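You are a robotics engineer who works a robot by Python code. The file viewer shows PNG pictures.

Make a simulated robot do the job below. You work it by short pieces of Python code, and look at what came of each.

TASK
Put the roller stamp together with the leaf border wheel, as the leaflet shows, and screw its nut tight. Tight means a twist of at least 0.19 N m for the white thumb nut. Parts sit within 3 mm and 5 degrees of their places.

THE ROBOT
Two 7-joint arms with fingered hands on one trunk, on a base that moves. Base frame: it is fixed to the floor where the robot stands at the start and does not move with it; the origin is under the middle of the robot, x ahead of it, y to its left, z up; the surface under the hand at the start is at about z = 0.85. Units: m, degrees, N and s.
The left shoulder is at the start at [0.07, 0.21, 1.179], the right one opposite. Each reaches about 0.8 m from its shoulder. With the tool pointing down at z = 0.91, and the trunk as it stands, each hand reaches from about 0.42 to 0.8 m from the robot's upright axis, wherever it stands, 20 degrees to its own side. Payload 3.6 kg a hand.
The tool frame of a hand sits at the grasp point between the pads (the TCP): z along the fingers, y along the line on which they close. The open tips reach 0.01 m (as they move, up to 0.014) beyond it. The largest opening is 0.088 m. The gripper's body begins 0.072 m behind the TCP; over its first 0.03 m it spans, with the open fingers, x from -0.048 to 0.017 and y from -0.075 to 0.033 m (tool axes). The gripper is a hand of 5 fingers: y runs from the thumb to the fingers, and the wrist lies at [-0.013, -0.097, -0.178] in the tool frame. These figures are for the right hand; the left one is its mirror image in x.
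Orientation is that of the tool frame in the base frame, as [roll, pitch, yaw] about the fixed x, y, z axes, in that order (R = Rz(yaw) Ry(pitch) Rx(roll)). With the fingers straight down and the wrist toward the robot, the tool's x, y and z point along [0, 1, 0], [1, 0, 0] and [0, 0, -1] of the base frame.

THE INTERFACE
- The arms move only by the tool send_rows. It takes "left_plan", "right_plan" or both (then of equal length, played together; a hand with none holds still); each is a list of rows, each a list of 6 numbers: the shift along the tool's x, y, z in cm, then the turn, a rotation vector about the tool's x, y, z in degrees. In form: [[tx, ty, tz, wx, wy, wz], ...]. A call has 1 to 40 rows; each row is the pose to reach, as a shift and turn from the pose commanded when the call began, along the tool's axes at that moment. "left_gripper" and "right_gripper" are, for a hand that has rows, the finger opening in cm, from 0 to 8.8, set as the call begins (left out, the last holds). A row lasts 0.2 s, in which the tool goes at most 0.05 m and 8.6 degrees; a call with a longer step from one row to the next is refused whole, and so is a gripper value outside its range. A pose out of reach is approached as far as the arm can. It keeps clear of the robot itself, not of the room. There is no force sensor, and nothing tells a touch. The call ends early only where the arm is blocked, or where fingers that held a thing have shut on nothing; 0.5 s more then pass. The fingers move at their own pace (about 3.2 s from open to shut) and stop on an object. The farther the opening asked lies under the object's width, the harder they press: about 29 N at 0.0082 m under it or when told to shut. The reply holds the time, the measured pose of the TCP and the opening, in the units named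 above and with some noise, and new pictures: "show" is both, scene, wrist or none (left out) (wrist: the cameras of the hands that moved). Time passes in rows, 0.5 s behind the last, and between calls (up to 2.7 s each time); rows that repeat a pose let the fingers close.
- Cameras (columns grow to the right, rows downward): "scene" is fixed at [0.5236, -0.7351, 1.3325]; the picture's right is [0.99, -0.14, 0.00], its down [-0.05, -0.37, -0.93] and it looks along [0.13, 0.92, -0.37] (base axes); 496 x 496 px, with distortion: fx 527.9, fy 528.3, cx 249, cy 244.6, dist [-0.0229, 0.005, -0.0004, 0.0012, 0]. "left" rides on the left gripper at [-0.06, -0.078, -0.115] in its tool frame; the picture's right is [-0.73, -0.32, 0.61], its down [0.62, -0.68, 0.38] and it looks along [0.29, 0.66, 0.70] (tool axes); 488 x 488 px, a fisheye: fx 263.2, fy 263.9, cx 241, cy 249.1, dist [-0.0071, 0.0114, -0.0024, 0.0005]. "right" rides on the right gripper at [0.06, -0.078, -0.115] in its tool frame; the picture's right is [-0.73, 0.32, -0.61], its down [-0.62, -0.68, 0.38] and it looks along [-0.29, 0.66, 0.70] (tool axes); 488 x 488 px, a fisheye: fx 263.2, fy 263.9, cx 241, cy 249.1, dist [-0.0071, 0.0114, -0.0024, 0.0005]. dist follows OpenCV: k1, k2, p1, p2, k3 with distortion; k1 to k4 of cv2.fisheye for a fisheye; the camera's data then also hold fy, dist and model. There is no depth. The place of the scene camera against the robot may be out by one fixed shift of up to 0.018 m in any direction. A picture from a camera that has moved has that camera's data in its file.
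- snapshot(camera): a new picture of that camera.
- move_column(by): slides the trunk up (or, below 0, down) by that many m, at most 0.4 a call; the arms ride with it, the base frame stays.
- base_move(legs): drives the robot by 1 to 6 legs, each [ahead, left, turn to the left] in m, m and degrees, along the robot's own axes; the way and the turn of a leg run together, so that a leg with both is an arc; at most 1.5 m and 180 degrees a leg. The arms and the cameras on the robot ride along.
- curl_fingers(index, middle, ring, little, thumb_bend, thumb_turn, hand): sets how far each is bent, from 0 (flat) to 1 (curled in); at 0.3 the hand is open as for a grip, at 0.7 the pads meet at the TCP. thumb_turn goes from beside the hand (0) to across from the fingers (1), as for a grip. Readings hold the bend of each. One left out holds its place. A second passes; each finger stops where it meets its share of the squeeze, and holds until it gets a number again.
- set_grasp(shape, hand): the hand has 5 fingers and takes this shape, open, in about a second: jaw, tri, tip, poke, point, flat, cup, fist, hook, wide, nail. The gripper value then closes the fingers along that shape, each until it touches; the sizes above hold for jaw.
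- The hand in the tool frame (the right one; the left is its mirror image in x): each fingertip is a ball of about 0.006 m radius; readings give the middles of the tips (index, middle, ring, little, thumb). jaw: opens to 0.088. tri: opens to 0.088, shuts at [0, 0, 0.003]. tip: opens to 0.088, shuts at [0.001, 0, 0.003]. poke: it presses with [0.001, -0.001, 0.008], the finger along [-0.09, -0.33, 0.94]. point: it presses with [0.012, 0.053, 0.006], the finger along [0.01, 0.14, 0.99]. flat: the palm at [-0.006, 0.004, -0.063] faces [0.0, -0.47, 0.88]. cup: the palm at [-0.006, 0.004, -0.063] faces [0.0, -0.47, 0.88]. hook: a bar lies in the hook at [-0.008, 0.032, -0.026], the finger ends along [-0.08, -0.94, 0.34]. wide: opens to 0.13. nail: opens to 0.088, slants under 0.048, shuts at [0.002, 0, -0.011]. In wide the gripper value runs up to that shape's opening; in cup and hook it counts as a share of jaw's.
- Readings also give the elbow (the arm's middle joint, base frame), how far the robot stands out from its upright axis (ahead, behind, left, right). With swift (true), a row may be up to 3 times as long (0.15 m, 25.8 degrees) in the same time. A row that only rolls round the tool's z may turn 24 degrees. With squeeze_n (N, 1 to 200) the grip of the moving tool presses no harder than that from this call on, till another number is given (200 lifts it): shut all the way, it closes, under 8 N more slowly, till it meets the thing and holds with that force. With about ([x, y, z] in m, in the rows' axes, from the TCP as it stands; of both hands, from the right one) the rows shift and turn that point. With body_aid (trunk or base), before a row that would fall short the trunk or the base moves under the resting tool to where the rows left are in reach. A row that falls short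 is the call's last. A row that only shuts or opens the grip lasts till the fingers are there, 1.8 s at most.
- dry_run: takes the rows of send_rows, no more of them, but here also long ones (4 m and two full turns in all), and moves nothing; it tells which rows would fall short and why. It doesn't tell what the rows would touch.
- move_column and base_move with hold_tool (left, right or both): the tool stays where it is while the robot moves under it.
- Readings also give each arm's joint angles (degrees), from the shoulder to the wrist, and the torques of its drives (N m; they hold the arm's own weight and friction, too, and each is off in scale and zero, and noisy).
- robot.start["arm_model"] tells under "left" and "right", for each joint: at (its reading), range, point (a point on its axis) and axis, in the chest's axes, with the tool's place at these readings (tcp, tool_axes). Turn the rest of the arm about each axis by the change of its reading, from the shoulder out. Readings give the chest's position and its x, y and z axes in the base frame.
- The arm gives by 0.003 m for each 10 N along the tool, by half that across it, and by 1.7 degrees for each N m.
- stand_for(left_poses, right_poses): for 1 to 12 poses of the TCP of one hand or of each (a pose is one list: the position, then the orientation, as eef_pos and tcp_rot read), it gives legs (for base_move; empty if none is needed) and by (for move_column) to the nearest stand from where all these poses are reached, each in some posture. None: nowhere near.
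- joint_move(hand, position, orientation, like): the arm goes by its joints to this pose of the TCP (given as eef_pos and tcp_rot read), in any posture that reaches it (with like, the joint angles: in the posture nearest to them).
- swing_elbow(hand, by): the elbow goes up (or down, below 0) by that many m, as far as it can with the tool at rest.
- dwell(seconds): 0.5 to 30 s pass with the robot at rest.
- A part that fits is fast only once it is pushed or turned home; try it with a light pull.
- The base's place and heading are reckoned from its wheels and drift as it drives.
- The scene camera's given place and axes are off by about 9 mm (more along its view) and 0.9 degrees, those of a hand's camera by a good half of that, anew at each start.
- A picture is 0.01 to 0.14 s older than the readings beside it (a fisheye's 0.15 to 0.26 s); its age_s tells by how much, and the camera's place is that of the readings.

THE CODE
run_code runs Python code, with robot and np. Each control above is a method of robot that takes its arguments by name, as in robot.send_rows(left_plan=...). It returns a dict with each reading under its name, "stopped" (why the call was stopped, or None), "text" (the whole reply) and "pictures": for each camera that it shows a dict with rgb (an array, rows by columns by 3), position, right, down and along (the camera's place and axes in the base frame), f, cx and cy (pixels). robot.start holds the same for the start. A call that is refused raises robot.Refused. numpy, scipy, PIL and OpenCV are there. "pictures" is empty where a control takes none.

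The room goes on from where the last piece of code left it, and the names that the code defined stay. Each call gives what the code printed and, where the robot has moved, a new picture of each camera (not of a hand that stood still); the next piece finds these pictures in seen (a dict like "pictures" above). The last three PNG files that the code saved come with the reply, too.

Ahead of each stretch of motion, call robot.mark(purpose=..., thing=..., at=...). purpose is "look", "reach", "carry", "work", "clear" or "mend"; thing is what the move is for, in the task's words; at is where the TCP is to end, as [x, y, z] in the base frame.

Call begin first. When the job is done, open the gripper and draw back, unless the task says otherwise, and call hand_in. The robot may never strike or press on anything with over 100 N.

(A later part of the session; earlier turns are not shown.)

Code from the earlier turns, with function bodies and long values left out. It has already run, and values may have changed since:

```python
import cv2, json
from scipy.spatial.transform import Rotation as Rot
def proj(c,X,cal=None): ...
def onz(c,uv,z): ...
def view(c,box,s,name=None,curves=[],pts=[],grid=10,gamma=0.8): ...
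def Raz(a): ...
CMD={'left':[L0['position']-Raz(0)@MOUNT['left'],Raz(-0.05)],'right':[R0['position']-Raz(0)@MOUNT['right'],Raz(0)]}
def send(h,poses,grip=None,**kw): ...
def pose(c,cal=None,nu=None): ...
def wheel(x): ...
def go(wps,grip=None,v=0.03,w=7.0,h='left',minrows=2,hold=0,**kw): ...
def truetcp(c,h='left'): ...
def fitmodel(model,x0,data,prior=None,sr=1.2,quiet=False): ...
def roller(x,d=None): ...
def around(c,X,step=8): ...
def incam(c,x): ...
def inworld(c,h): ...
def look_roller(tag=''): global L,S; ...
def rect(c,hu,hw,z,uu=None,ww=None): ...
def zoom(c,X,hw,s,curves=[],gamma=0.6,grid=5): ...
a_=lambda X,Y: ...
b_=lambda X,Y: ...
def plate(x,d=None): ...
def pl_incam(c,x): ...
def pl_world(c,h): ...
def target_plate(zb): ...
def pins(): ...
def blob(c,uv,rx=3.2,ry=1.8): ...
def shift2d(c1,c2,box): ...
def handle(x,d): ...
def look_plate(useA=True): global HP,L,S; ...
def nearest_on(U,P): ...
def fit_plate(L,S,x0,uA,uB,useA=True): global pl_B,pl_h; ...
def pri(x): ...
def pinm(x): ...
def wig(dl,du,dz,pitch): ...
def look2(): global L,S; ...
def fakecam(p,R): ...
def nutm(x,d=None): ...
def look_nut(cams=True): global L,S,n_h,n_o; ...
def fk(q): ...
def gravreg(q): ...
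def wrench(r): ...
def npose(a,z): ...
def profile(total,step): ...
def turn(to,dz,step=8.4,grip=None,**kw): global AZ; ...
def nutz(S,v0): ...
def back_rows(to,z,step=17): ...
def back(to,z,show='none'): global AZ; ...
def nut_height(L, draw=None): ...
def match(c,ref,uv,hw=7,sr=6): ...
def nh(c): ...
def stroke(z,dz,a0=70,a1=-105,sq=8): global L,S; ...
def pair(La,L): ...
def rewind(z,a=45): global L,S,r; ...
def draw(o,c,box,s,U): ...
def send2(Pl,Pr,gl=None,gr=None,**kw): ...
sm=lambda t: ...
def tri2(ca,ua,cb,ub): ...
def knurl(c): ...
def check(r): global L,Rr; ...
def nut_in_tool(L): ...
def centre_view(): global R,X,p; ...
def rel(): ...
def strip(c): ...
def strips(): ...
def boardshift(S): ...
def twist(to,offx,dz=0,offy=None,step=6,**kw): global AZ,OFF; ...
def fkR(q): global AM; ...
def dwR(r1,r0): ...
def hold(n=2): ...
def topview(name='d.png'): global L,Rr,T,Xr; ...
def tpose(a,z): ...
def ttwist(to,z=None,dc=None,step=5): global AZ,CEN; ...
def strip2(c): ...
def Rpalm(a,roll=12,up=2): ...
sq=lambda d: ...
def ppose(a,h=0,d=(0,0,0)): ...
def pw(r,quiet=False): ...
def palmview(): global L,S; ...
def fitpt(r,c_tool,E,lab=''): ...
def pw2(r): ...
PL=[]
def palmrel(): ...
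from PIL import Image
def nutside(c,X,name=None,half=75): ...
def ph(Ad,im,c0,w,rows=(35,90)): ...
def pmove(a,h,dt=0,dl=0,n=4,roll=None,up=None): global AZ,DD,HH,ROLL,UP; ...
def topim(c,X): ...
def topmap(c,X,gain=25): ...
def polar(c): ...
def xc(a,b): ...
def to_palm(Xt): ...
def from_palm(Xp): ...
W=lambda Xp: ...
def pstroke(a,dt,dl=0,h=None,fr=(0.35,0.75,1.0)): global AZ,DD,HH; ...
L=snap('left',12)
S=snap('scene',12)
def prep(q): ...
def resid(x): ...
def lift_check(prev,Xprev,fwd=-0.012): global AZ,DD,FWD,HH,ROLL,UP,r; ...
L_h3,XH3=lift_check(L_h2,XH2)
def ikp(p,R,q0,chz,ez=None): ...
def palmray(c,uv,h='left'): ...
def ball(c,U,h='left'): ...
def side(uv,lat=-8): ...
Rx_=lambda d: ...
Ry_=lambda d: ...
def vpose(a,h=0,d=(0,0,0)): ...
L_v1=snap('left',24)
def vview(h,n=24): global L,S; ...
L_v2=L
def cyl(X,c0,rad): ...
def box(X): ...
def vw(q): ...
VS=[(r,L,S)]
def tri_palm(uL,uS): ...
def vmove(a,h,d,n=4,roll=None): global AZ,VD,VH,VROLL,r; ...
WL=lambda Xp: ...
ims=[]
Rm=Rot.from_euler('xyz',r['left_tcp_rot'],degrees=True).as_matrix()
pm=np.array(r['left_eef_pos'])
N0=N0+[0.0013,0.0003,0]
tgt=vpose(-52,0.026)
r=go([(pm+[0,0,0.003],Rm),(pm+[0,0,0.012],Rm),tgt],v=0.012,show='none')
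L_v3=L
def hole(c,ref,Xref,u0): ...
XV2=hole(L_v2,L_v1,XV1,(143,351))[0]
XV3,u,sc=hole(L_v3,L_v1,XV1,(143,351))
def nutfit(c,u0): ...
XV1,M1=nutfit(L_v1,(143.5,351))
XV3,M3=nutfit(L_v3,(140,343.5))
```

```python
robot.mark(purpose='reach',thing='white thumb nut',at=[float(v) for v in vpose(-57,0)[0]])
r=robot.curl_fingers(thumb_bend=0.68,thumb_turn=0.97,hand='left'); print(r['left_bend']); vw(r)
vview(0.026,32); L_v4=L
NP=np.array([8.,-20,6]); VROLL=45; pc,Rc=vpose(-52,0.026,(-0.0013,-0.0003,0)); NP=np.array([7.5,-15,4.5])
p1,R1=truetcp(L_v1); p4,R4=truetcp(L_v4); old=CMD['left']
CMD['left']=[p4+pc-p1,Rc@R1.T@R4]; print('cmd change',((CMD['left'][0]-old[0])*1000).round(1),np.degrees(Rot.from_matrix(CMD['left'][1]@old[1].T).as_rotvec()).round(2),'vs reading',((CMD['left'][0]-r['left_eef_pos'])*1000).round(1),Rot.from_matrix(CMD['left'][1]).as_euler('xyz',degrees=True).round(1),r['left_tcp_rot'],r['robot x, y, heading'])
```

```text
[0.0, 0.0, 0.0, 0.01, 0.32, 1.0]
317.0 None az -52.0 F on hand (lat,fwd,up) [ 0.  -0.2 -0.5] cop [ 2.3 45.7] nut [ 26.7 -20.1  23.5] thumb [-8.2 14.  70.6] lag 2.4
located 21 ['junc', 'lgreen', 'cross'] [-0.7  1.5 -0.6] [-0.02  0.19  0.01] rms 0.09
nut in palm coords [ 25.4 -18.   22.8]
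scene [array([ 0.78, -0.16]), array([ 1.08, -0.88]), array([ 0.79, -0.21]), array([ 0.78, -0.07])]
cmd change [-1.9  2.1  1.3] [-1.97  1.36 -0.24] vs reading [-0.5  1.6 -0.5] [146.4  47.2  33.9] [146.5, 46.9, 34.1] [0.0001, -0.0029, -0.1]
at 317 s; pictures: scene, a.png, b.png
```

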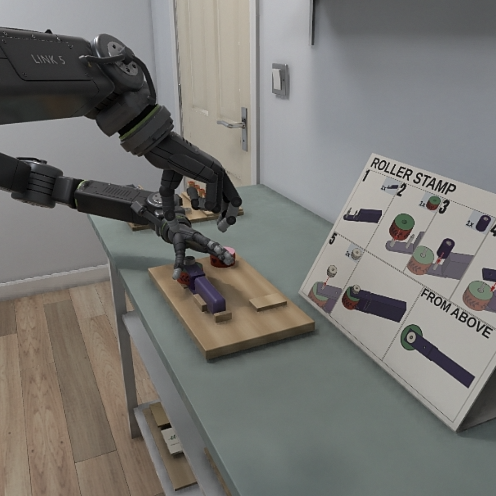

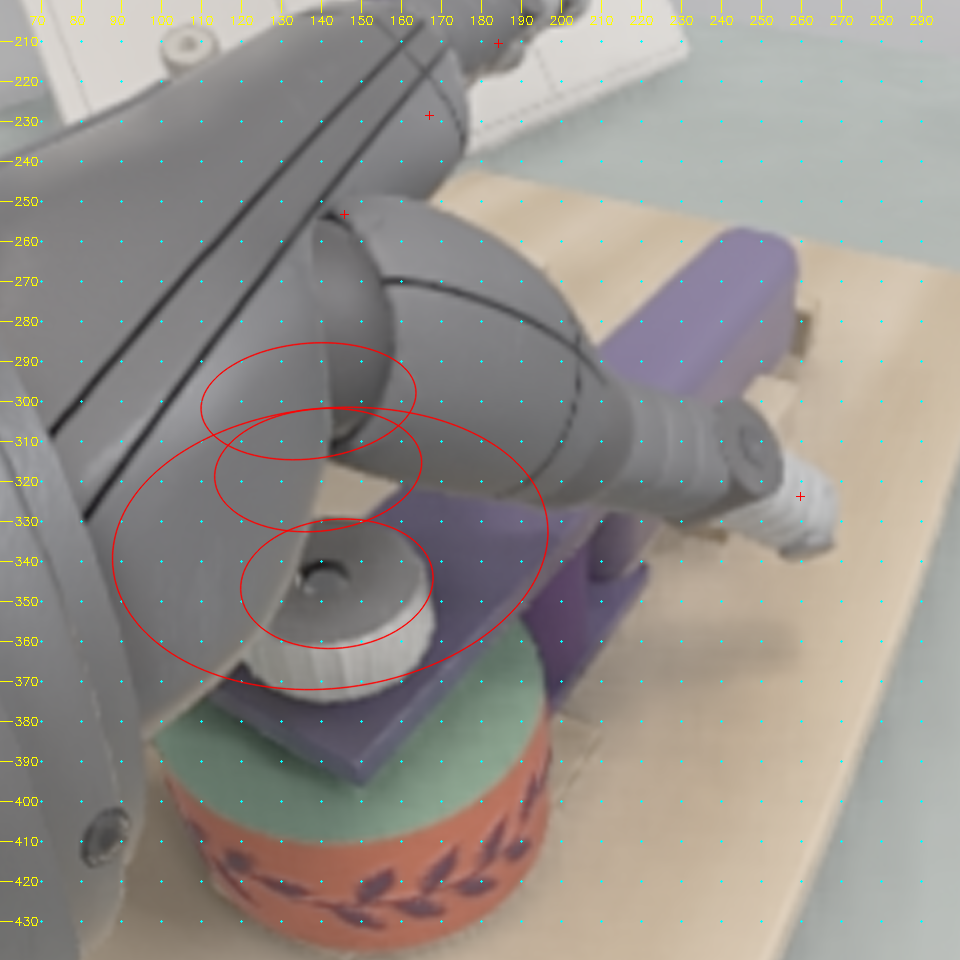

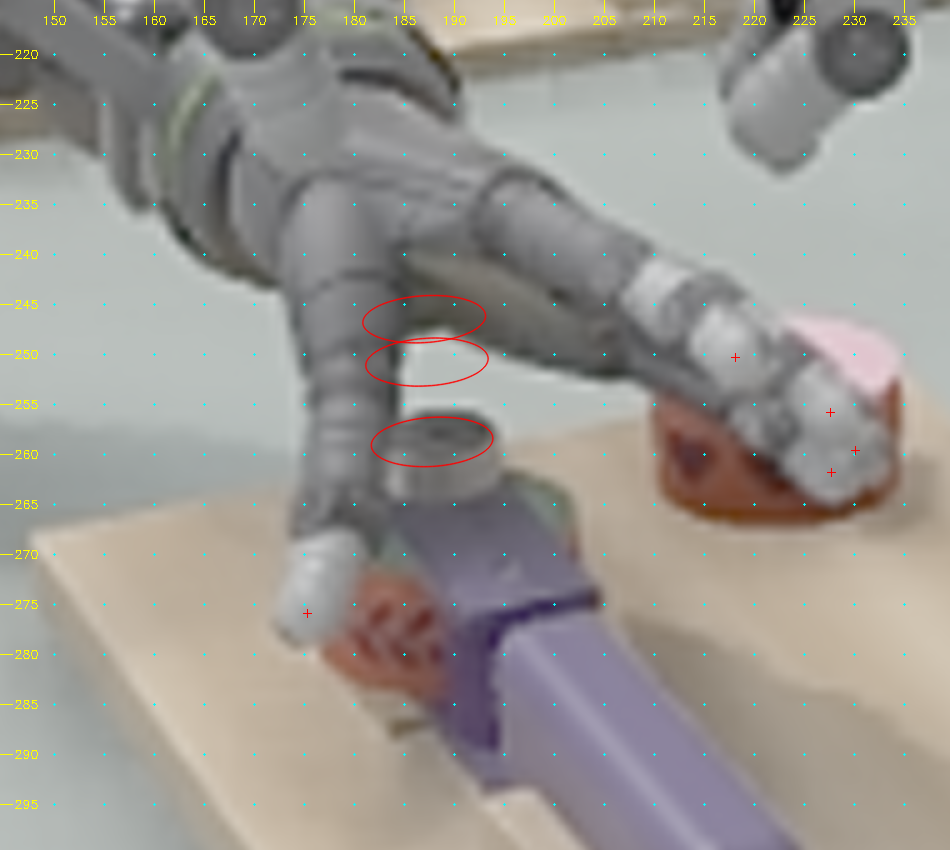

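```python
robot.mark(purpose='work',thing='white thumb nut',at=[float(v) for v in vpose(-77,0)[0]])
P_=[]
for a_,h in ((-54,0.019),(-56,0.010),(-57,0.003),(-57,-0.002),(-57,-0.007),(-57,-0.012),(-57,-0.017),(-57,-0.0205),(-57,-0.022)):
    f=np.clip((-0.001-h)/0.021,0,1); VROLL=46+3.5*f; VD=np.array([-0.0003-0.0027*f,0.0003+0.0032*f,0]); P_.append(vpose(a_,h,Raz(a_)@VD))
r=send('left',P_,show='none'); AZ=-57; VH=-0.022; PL.append(r); F=vw(r); assert r['stopped'] is None
vview(0.0,32); VS=[(r,L,S)]
```

```text
t 319.3 stopped None cmd [0.5258 0.1383 0.8723] pos [0.5291, 0.1438, 0.8857] [150.4, 45.7, 32.0] w 0.0922
   tips [[-0.01, 0.0809, -0.02], [0.0091, 0.0889, -0.0171], [0.0274, 0.0821, -0.021], [0.0452, 0.0642, -0.0306], [-0.0136, -0.024, 0.0048]] bend [0.0, 0.0, 0.0, 0.01, 0.32, 0.98]
   tq [-7.01, 0.61, -9.55, -2.15, -2.91, -0.59, 0.44] q [42.4, 45.8, -54.8, 74.6, 138.0, -52.7, -42.5]
319.3 None az -56.9 F on hand (lat,fwd,up) [ 6.8 -2.8 37.9] cop [17.4 -6.6] nut [  4.  -16.3   2.4] thumb [-19.6   7.2  73. ] lag 14.9
located 24 ['lgreen', 'lnut', 'cross'] [-0.1  1.6 -0.3] [-0.35  0.26  0.04] rms 0.06
nut in palm coords [  3.3 -15.9   2.5]
scene [array([ 1.14, -0.25]), array([-0.5, -1. ]), array([ 0.82, -0.28]), array([ 0.72, -0.06])]
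at 319 s; pictures: scene, left, a.png, b.png
```

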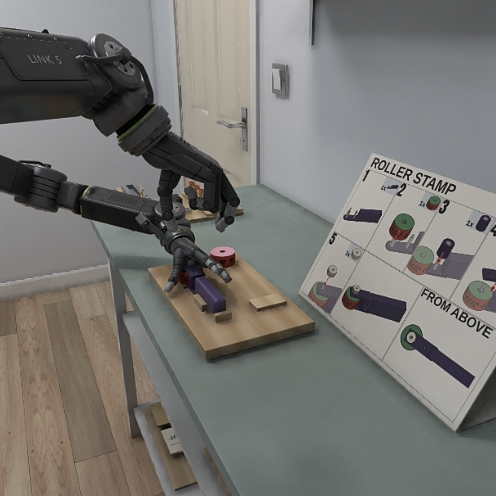

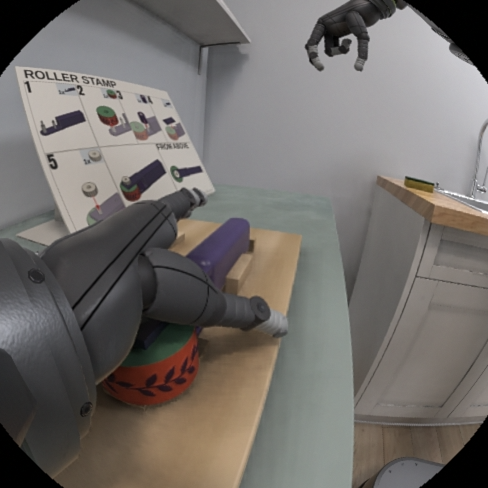

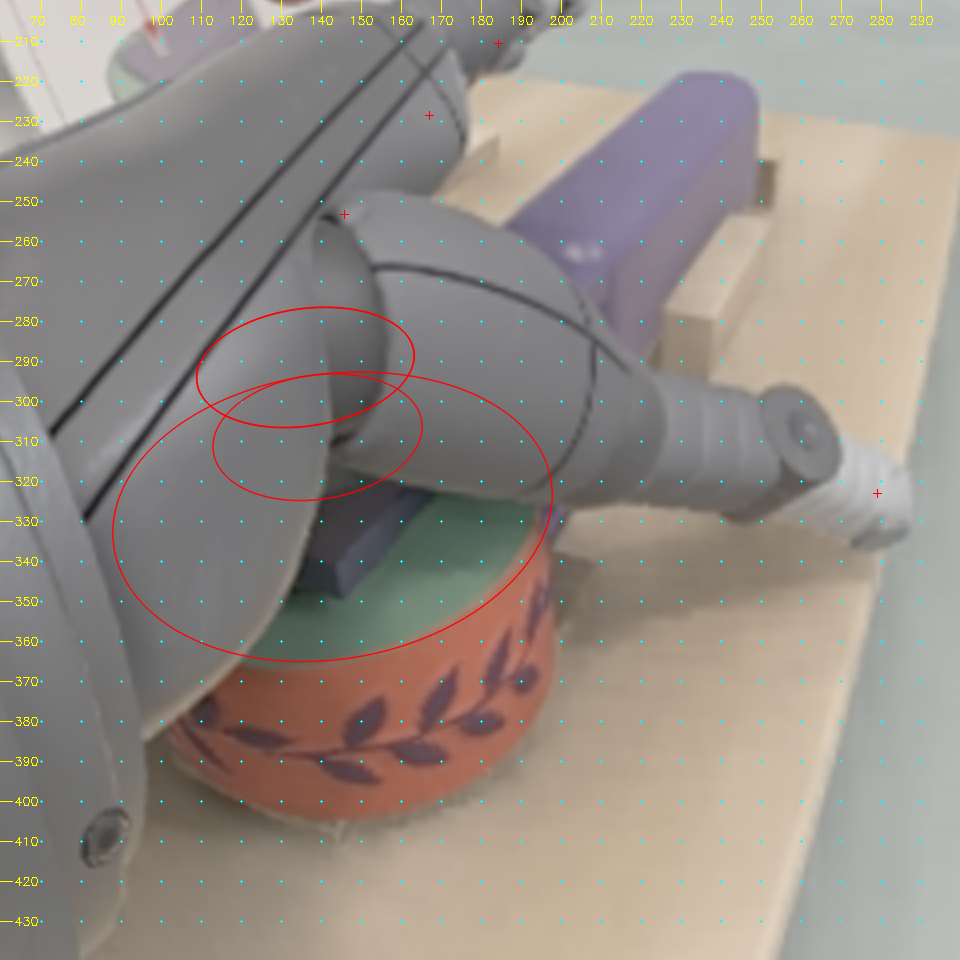

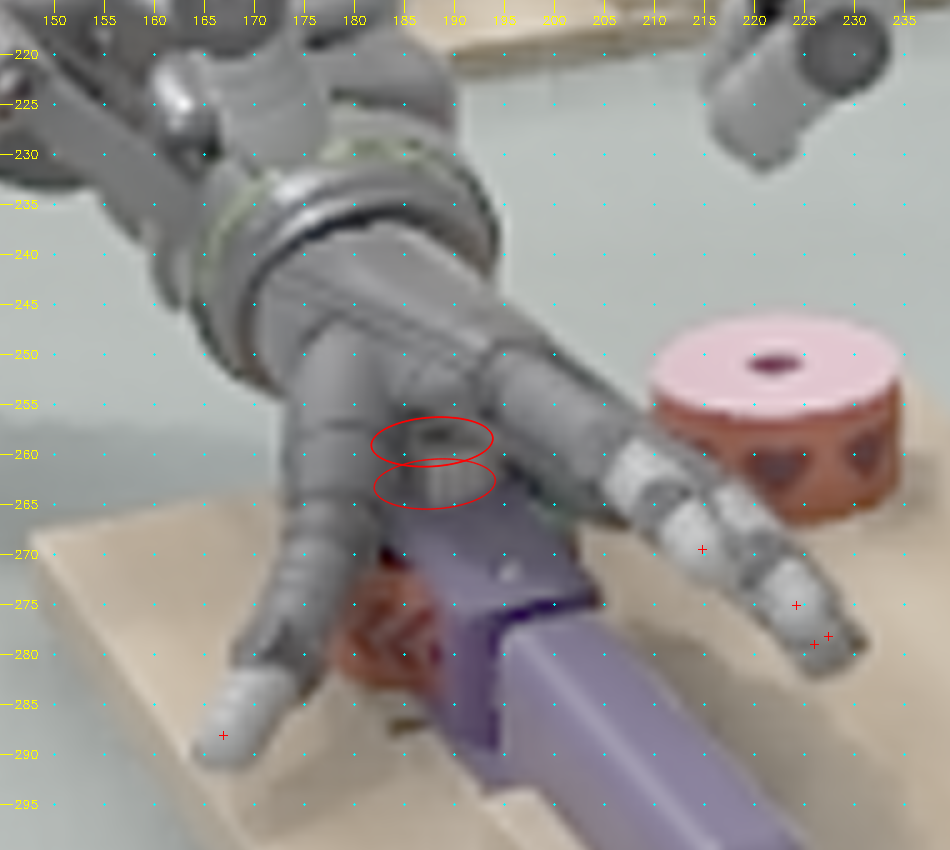

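```python
r=robot.curl_fingers(thumb_bend=0.7,thumb_turn=1.0,hand='left'); print(r['left_bend']); vw(r)
vview(0.0,32); VS.append((r,L,S))
```

```text
[0.0, 0.0, 0.0, 0.01, 0.19, 1.0]
320.8 None az -57.0 F on hand (lat,fwd,up) [ 4.2 -3.9 39.5] cop [ 8.4 -4.3] nut [  4.5 -18.2   1. ] thumb [-13.1   4.8  73.9] lag 13.6
located 23 ['lgreen', 'lnut', 'cross'] [-0.5  1.2 -0.3] [-0.02  0.21 -0.08] rms 0.07
nut in palm coords [  4.6 -16.1   1.3]
scene [array([ 1.07, -0.04]), array([-0.82, -0.83]), array([ 0.84, -0.28]), array([ 0.73, -0.06])]
at 321 s; pictures: scene, left, a.png, b.png
```

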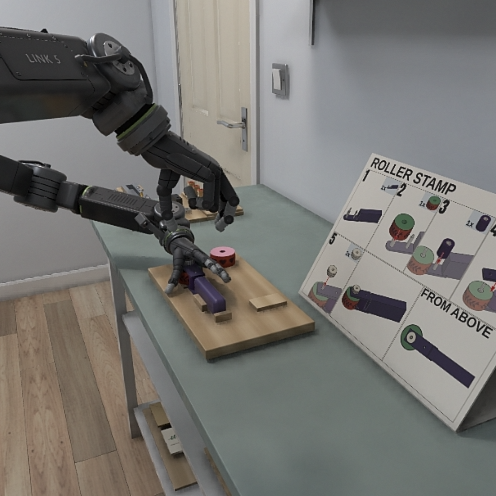

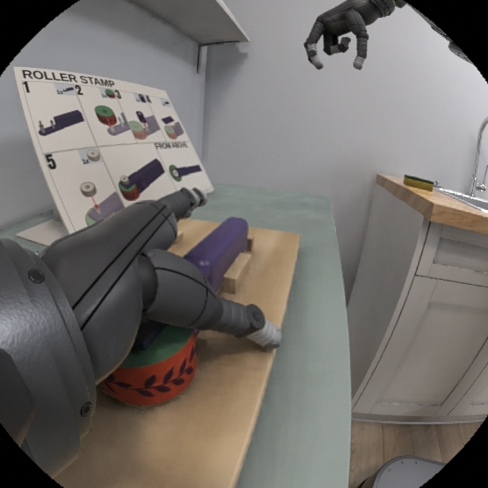

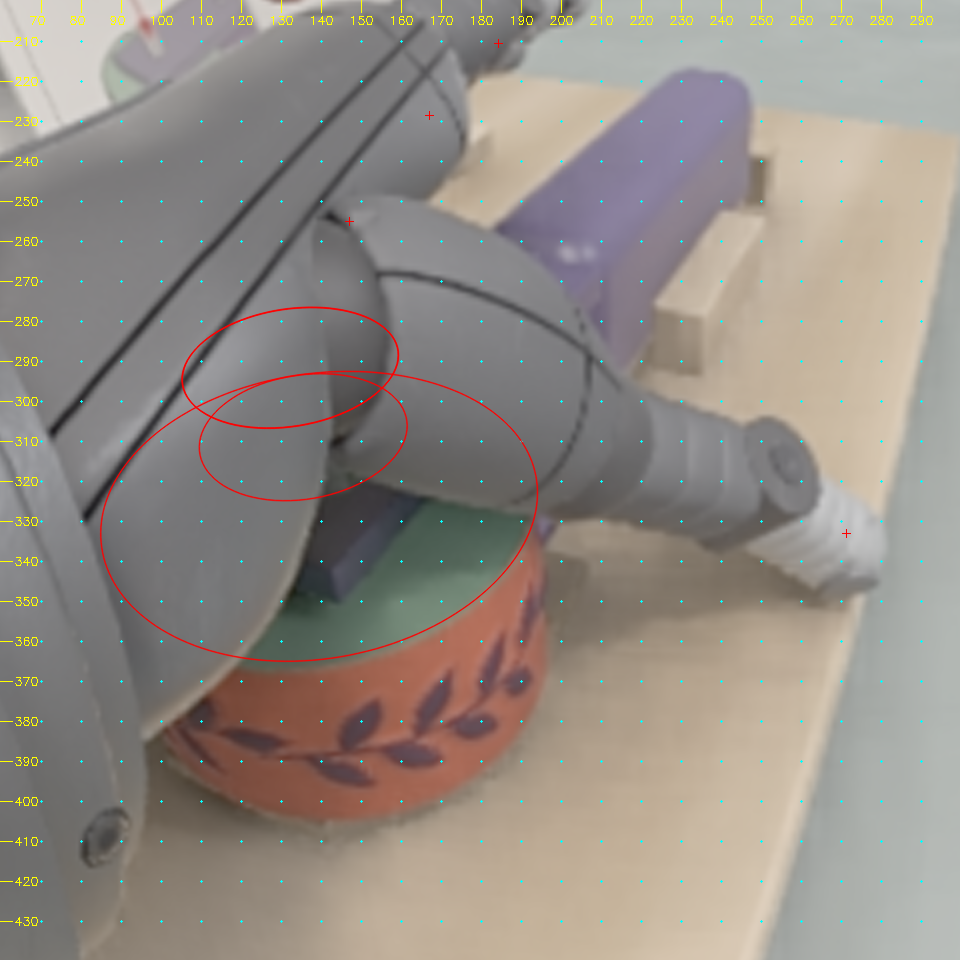

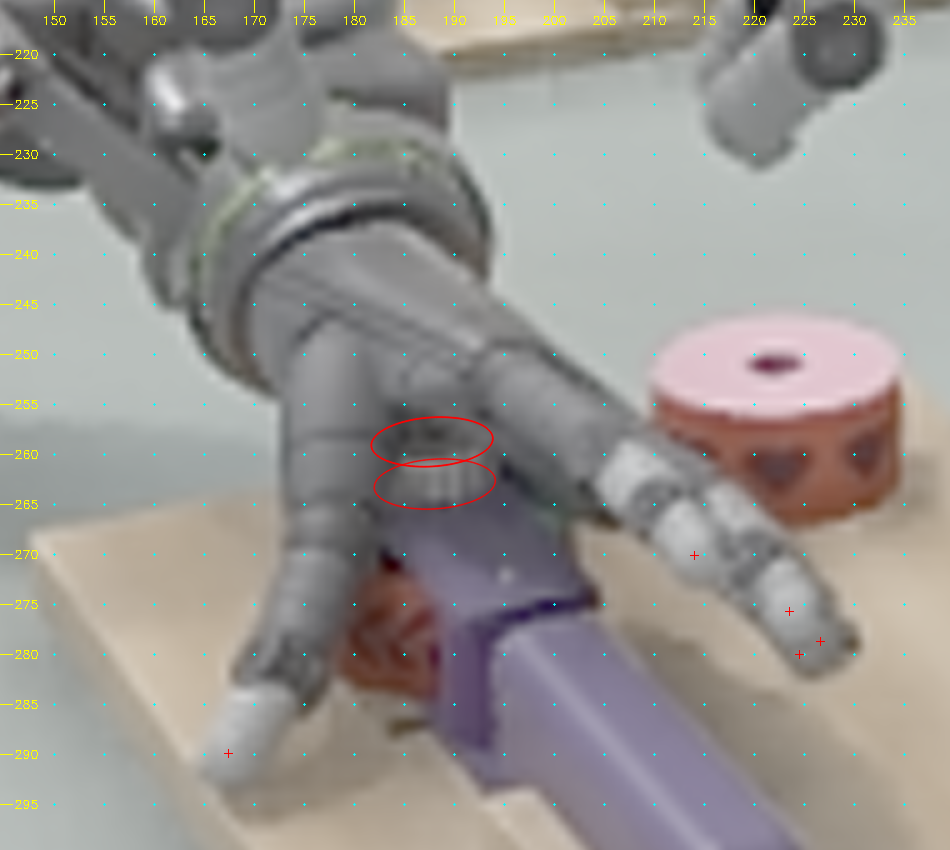

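```python
vmove(-65,-0.0225,[-0.002,0.006,0],n=3,roll=47.5)
vview(0.0,32); VS.append((r,L,S))
```

```text
322.1 None az -63.7 F on hand (lat,fwd,up) [ 3.4 -6.5 41.2] cop [-5.  -5.7] nut [  6.6 -18.9   1. ] thumb [-13.8   6.8  73.5] lag 15.6
[0.0, 0.0, 0.0, 0.01, 0.23, 1.0] [150.3, 44.1, 25.2]
located 22 ['lgreen', 'lnut', 'cross'] [-0.2  0.6 -0.3] [-0.03  0.12  0.12] rms 0.06
nut in palm coords [  4.  -16.3   1.1]
scene [array([1.01, 0.07]), array([-1.07, -0.99]), array([ 0.83, -0.28]), array([ 0.74, -0.05])]
at 322 s; pictures: scene, left, a.png, b.png
```

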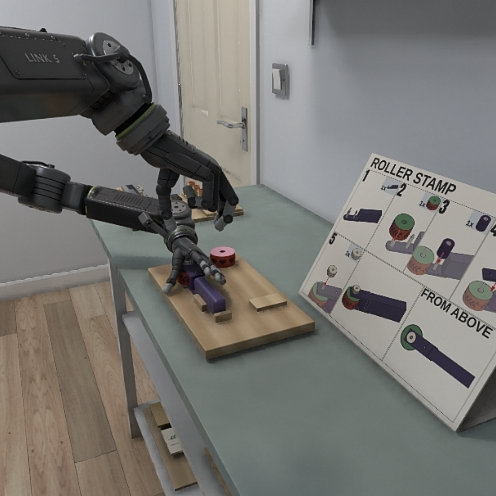

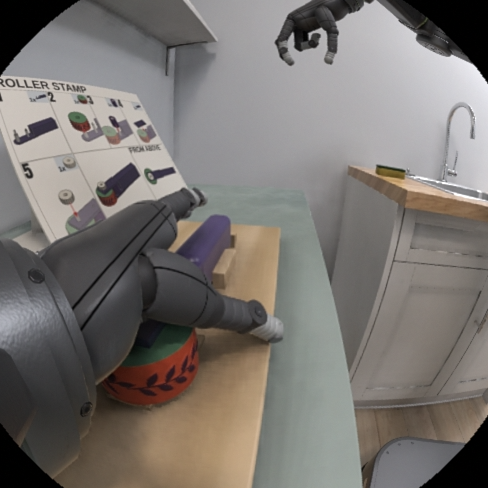

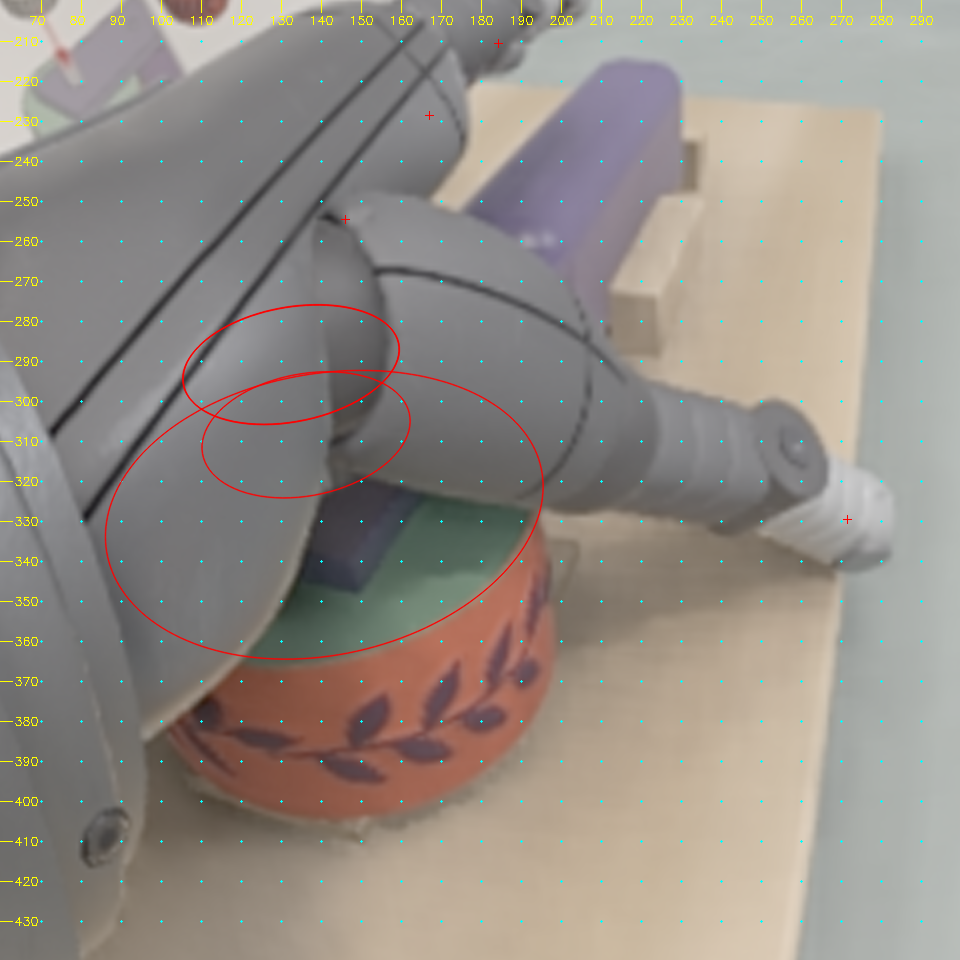

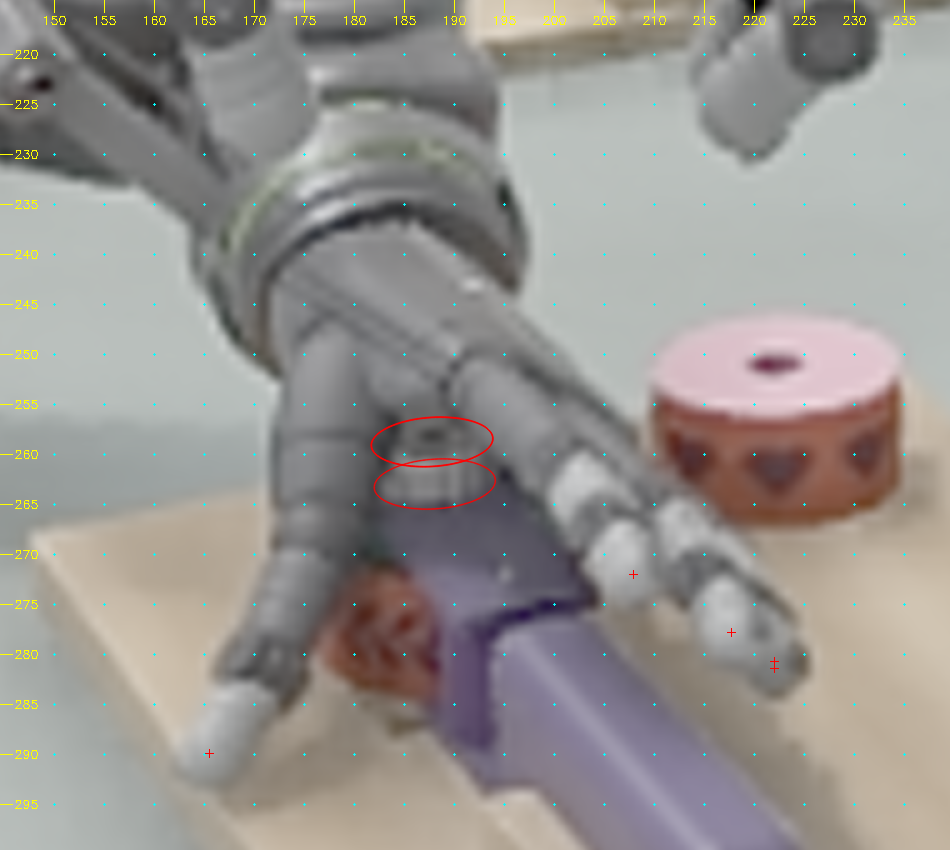

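```python
vmove(-77,-0.023,[-0.0035,0.006,0],n=4,roll=48.3)
vview(0.0,32); VS.append((r,L,S)); print(r['left_joint angles'])
```

```text
323.6 None az -75.5 F on hand (lat,fwd,up) [ 3.5 -6.4 40.8] cop [3.  1.1] nut [  5.6 -17.    2.5] thumb [-14.1   7.5  74. ] lag 17.5
[0.0, 0.0, 0.0, 0.01, 0.32, 1.0] [149.8, 44.2, 13.0]
located 18 ['junc', 'lgreen', 'lnut', 'cross'] [ 0.8  0.3 -0.1] [-0.02  0.49  0.43] rms 0.15
nut in palm coords [  4.4 -16.7   0.3]
scene [array([ 0.69, -0.05]), array([1.28, 0.48]), array([ 0.8 , -0.23]), array([ 0.74, -0.05])]
[48.7, 38.7, -56.0, 59.8, 136.3, -76.4, -51.0]
at 324 s; pictures: scene, left, a.png, b.png
```

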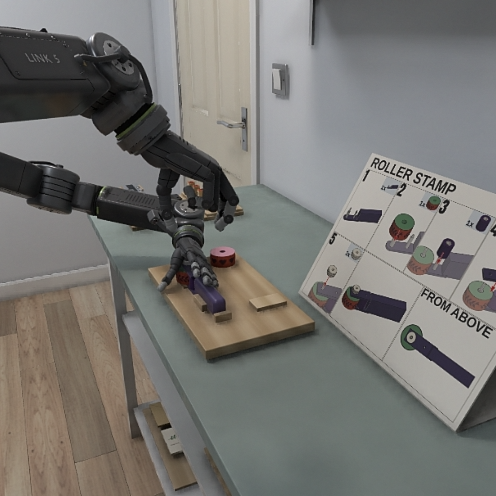

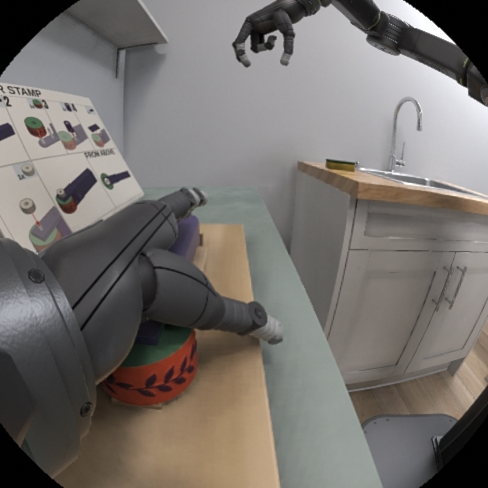

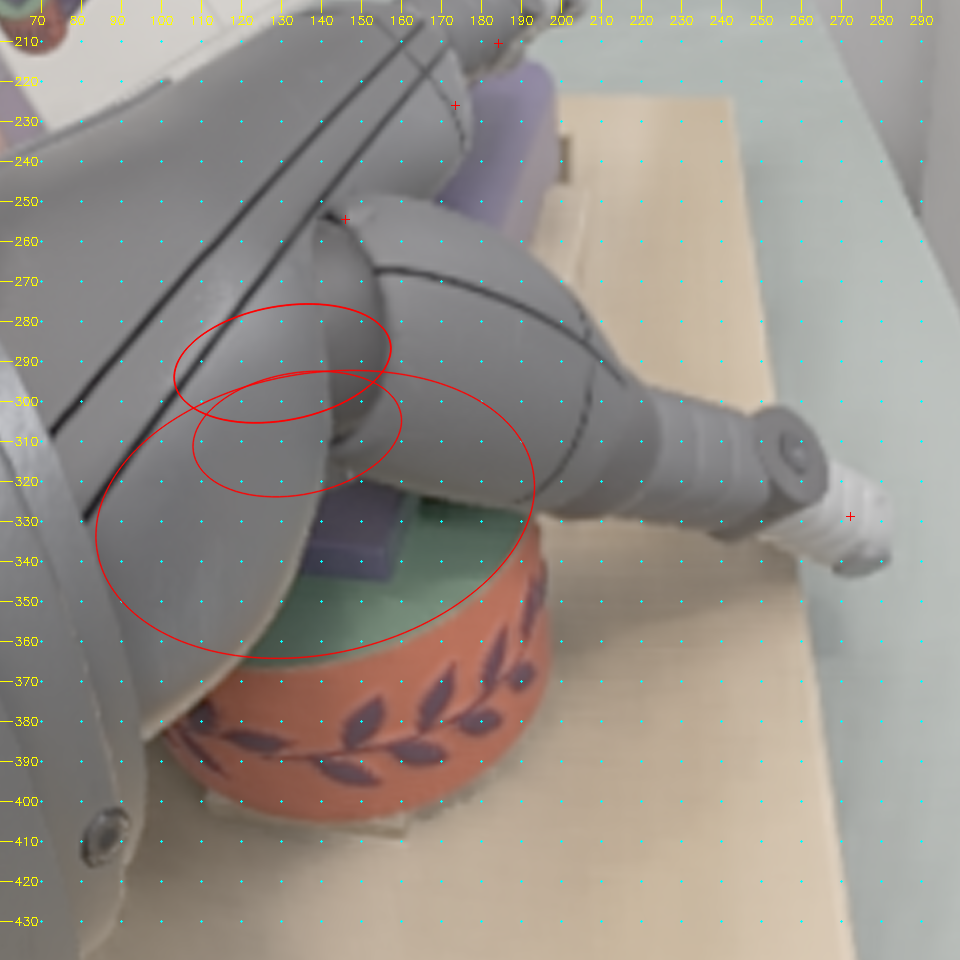

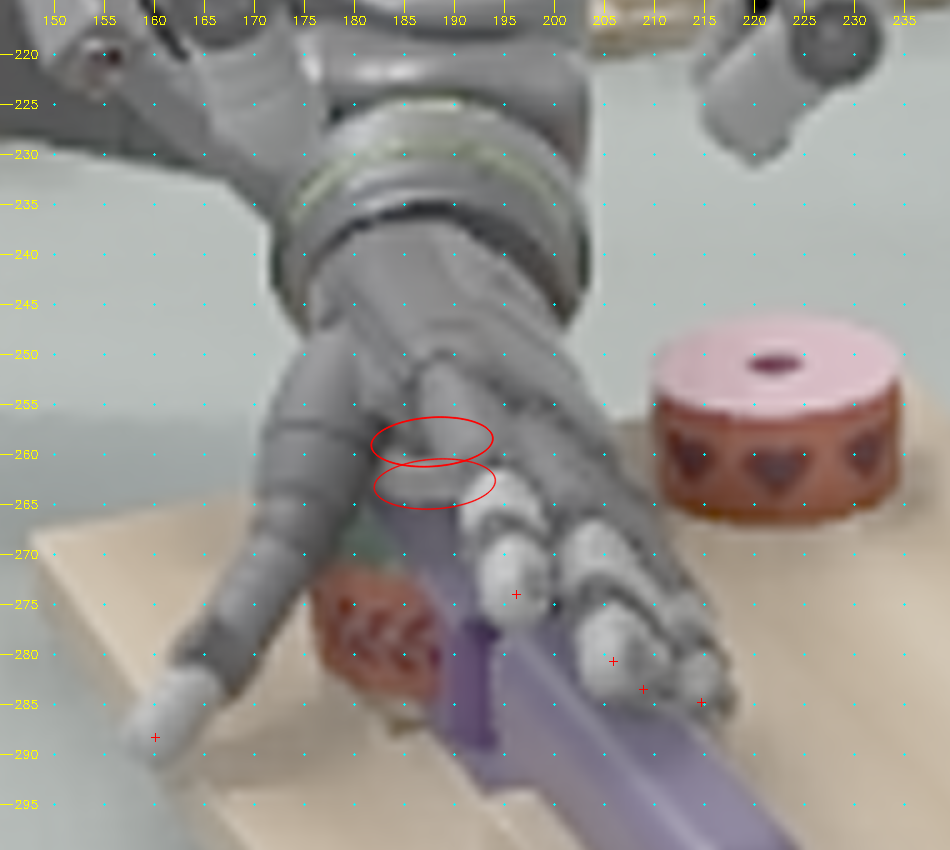

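```python
def sknurl(S,ref):
    d=shift2d(ref,S,(208,292,226,310))[:2]
    g=S['rgb'].astype(float).mean(2); xs=np.arange(183,194); I=g[262:265,183:194].mean(0)
    I2=np.convolve(g[262:265,182:195].mean(0),[-0.25,0.5,-0.25],'valid'); z=np.sum(I2*np.exp(-((xs-188)/3.)**2)*np.exp(2j*np.pi*(xs-188)/1.745))
    return d.round(2),round(np.degrees(np.angle(z))/22,1),round(abs(z),1),I2.round(1)
ims=[]
for q,c,S_ in VS:
    print(q['time'],sknurl(S_,VS[0][2]))
    a=S_['rgb'][254:276,178:200].astype(float); ims.append(cv2.resize(np.clip((a-20)*2.6,0,255).astype(np.uint8),(264,264),interpolation=cv2.INTER_NEAREST))
Image.fromarray(np.concatenate(ims,1)).save('a.png')
```

```text
319.3 (array([-0.,  0.]), np.float64(0.2), np.float64(14.3), array([-0.3,  0.9, -2.5, -0.9, -3.9,  7.7, -3.1,  2.8, -1.3,  1.9, -0.3]))
320.8 (array([-0.11,  0.15]), np.float64(1.2), np.float64(18.8), array([-2.7,  0.2,  0.1,  0.8, -2.6,  6.4, -6.1,  8.3, -6.4,  3.9, -1.5]))
322.1 (array([-0.28,  0.19]), np.float64(1.4), np.float64(13.3), array([ 0.7,  2.3, -2.3,  3. ,  0.6,  2.4, -5.9,  8.3, -5.9,  3.7, -2.6]))
323.6 (array([-0.45,  0.23]), np.float64(6.2), np.float64(0.8), array([ 0.9,  1.5,  2.3, -0.2, -0.6,  0.5,  1.2, -2.9, -6.9, -0.8,  7.8]))
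at 324 s; pictures: a.png
```

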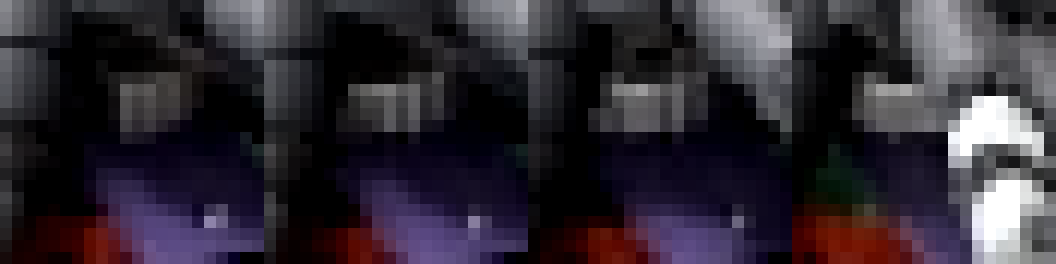

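```python
def vlift():
    global r,VROLL,NP,AZ,VH,VD
    P_=[]; r0=VROLL
    for h,f in ((-0.011,0.45),(0.002,0.0),(0.012,0.0)):
        VROLL=44.5+(r0-44.5)*f; P_.append(vpose(AZ+1.5*(1-f),h,Raz(AZ)@(VD*f+np.array([0,0.0015,0])*(1-f))))
    VROLL=45; NP0=NP; NP=np.array([8.,-20,6]); P_.append(vpose(-52,0.026)); NP=NP0
    robot.mark(purpose='clear',thing='white thumb nut',at=[float(v) for v in P_[-1][0]])
    r=go(P_,v=0.013,show='none'); AZ=-52; vw(r)
def phase(c,u0):
    X,M=nutfit(c,u0); Ad,im,g=nutside(c,X); print([tuple(map(float,ph(Ad,im,c0,12))) for c0 in (120,135,150,165,180)]); return X,M,g
vlift(); vview(0.026,48); L_v5=L
XV5,M5,g5=phase(L_v5,proj(L_v5,N0)[0]); g3=phase(L_v3,(140,343.5))[2]
Image.fromarray(np.r_[nutside(L_v1,XV1)[2],g3,g5]).save('c.png')
_=view(L_v5,(108,318,180,392),10,'a.png',[M5['hull'],M5['hole']])
```

```text
t 326.1 stopped None cmd [0.5373 0.1392 0.9182] pos [0.5367, 0.1391, 0.9193] [147.7, 45.1, 35.2] w 0.0976
   tips [[-0.01, 0.0809, -0.02], [0.0091, 0.0889, -0.0171], [0.0275, 0.0821, -0.0205], [0.0453, 0.0632, -0.0303], [-0.0022, -0.0286, 0.0051]] bend [0.0, 0.0, 0.0, 0.01, 0.32, 1.0]
   tq [10.97, 4.76, 5.54, 2.71, 0.51, 0.23, -0.06] q [41.3, 49.8, -52.6, 84.2, 136.7, -44.0, -36.7]
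326.1 None az -51.8 F on hand (lat,fwd,up) [ 0.   0.8 -0.1] cop [ 12.2 -50.7] nut [ 27.5 -21.   24.6] thumb [-8.2  3.3 75.4] lag 1.3
located 20 ['junc', 'lgreen', 'cross'] [-0.7  1.1 -0.1] [ 0.08  0.1  -0.44] rms 0.09
nut in palm coords [ 27.2 -21.1  24. ]
scene [array([ 0.78, -0.08]), array([ 0.73, -0.96]), array([ 0.79, -0.23]), array([ 0.79, -0.07])]
fit [0.5419 0.2064 0.9197] sd [0.0009 0.0005 0.0011] rms px 0.28
[(7.6, 88.0), (9.2, 367.0), (9.3, 534.0), (9.0, 414.0), (9.4, 174.0)]
fit [0.5429 0.207  0.9194] sd [0.0008 0.0005 0.0011] rms px 0.27
[(9.3, 173.0), (9.6, 338.0), (10.0, 369.0), (10.4, 215.0), (14.8, 64.0)]
at 326 s; pictures: scene, right, left, b.png, c.png, a.png
```

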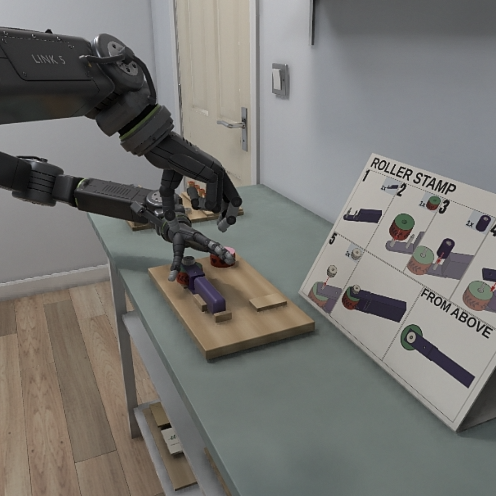

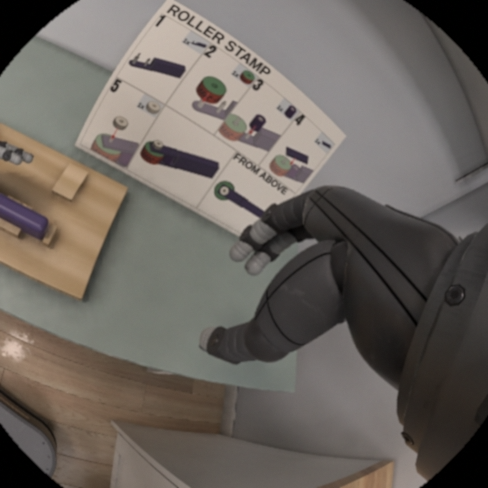

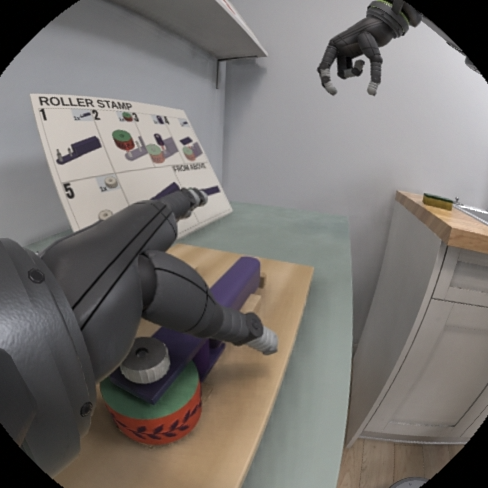

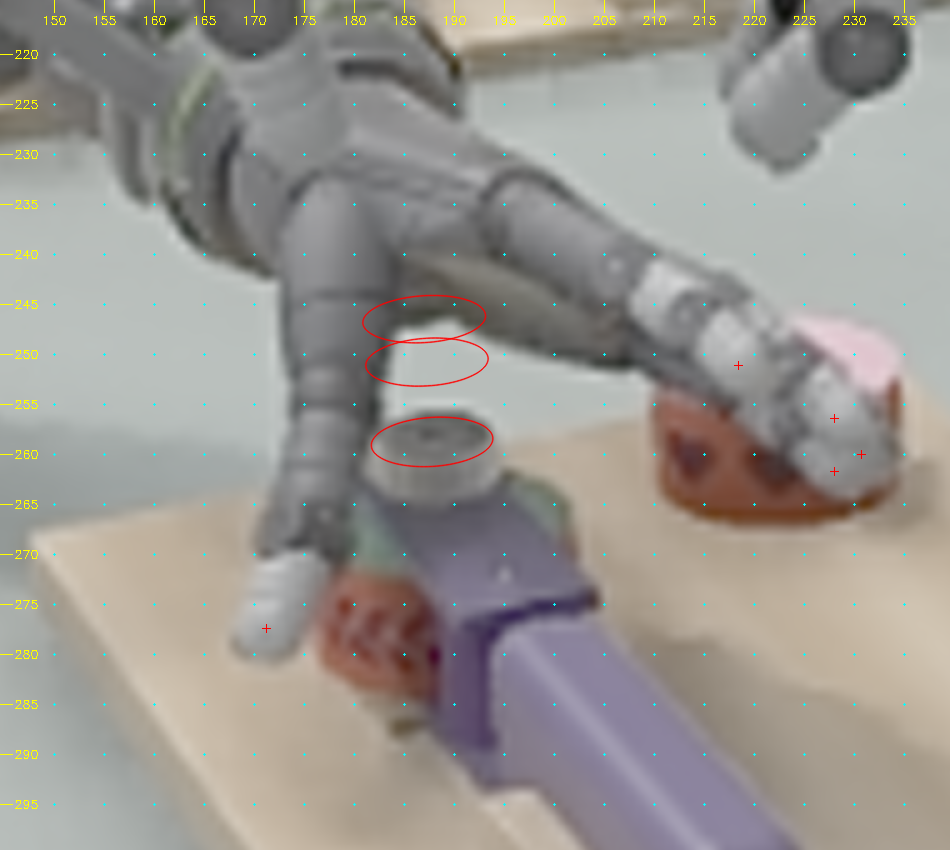

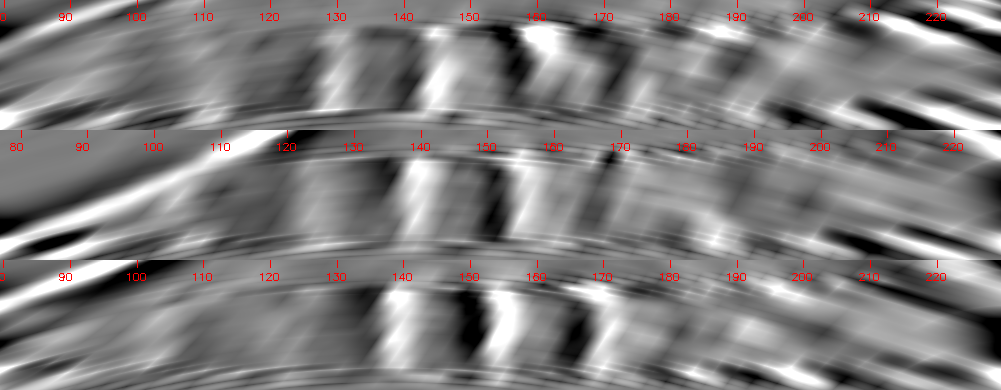

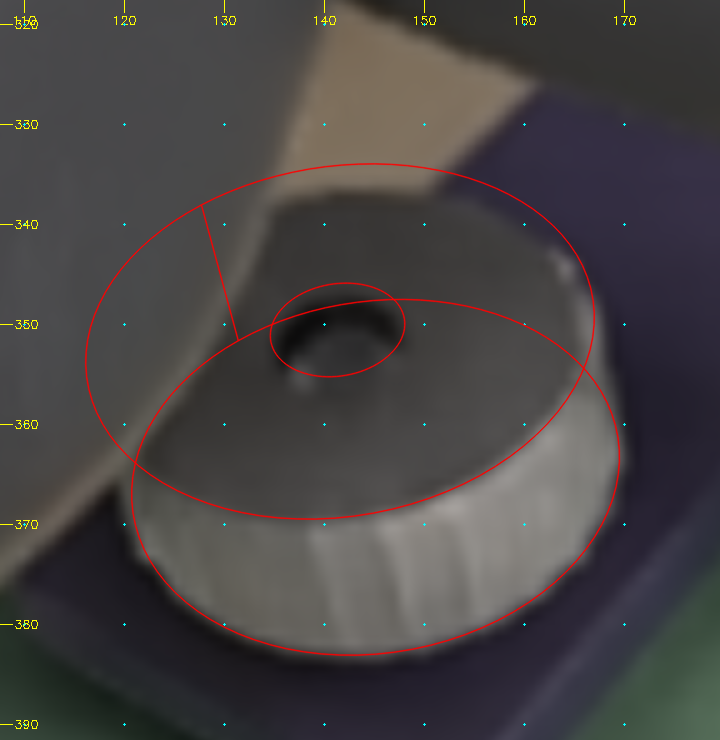

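```python
robot.mark(purpose='reach',thing='white thumb nut',at=[float(v) for v in vpose(-57,0)[0]])
r=robot.curl_fingers(thumb_bend=0.72,thumb_turn=1.0,hand='left'); print(r['left_bend']); vw(r)
vview(0.026,32); L_v6=L
```

```text
[0.0, 0.0, 0.0, 0.01, 0.19, 1.0]
327.6 None az -51.8 F on hand (lat,fwd,up) [-0.2 -0.3  0.3] cop [ 12.4 -17.8] nut [ 27.5 -20.9  24.4] thumb [-4.5 19.2 66.1] lag 1.1
located 20 ['junc', 'lgreen', 'cross'] [-0.6  1.  -0.2] [-0.01  0.14 -0.01] rms 0.08
nut in palm coords [ 26.7 -21.   24.1]
scene [array([ 0.78, -0.08]), array([ 1.2 , -0.22]), array([ 0.79, -0.23]), array([ 0.79, -0.07])]
at 328 s; pictures: scene, left, a.png, b.png
```

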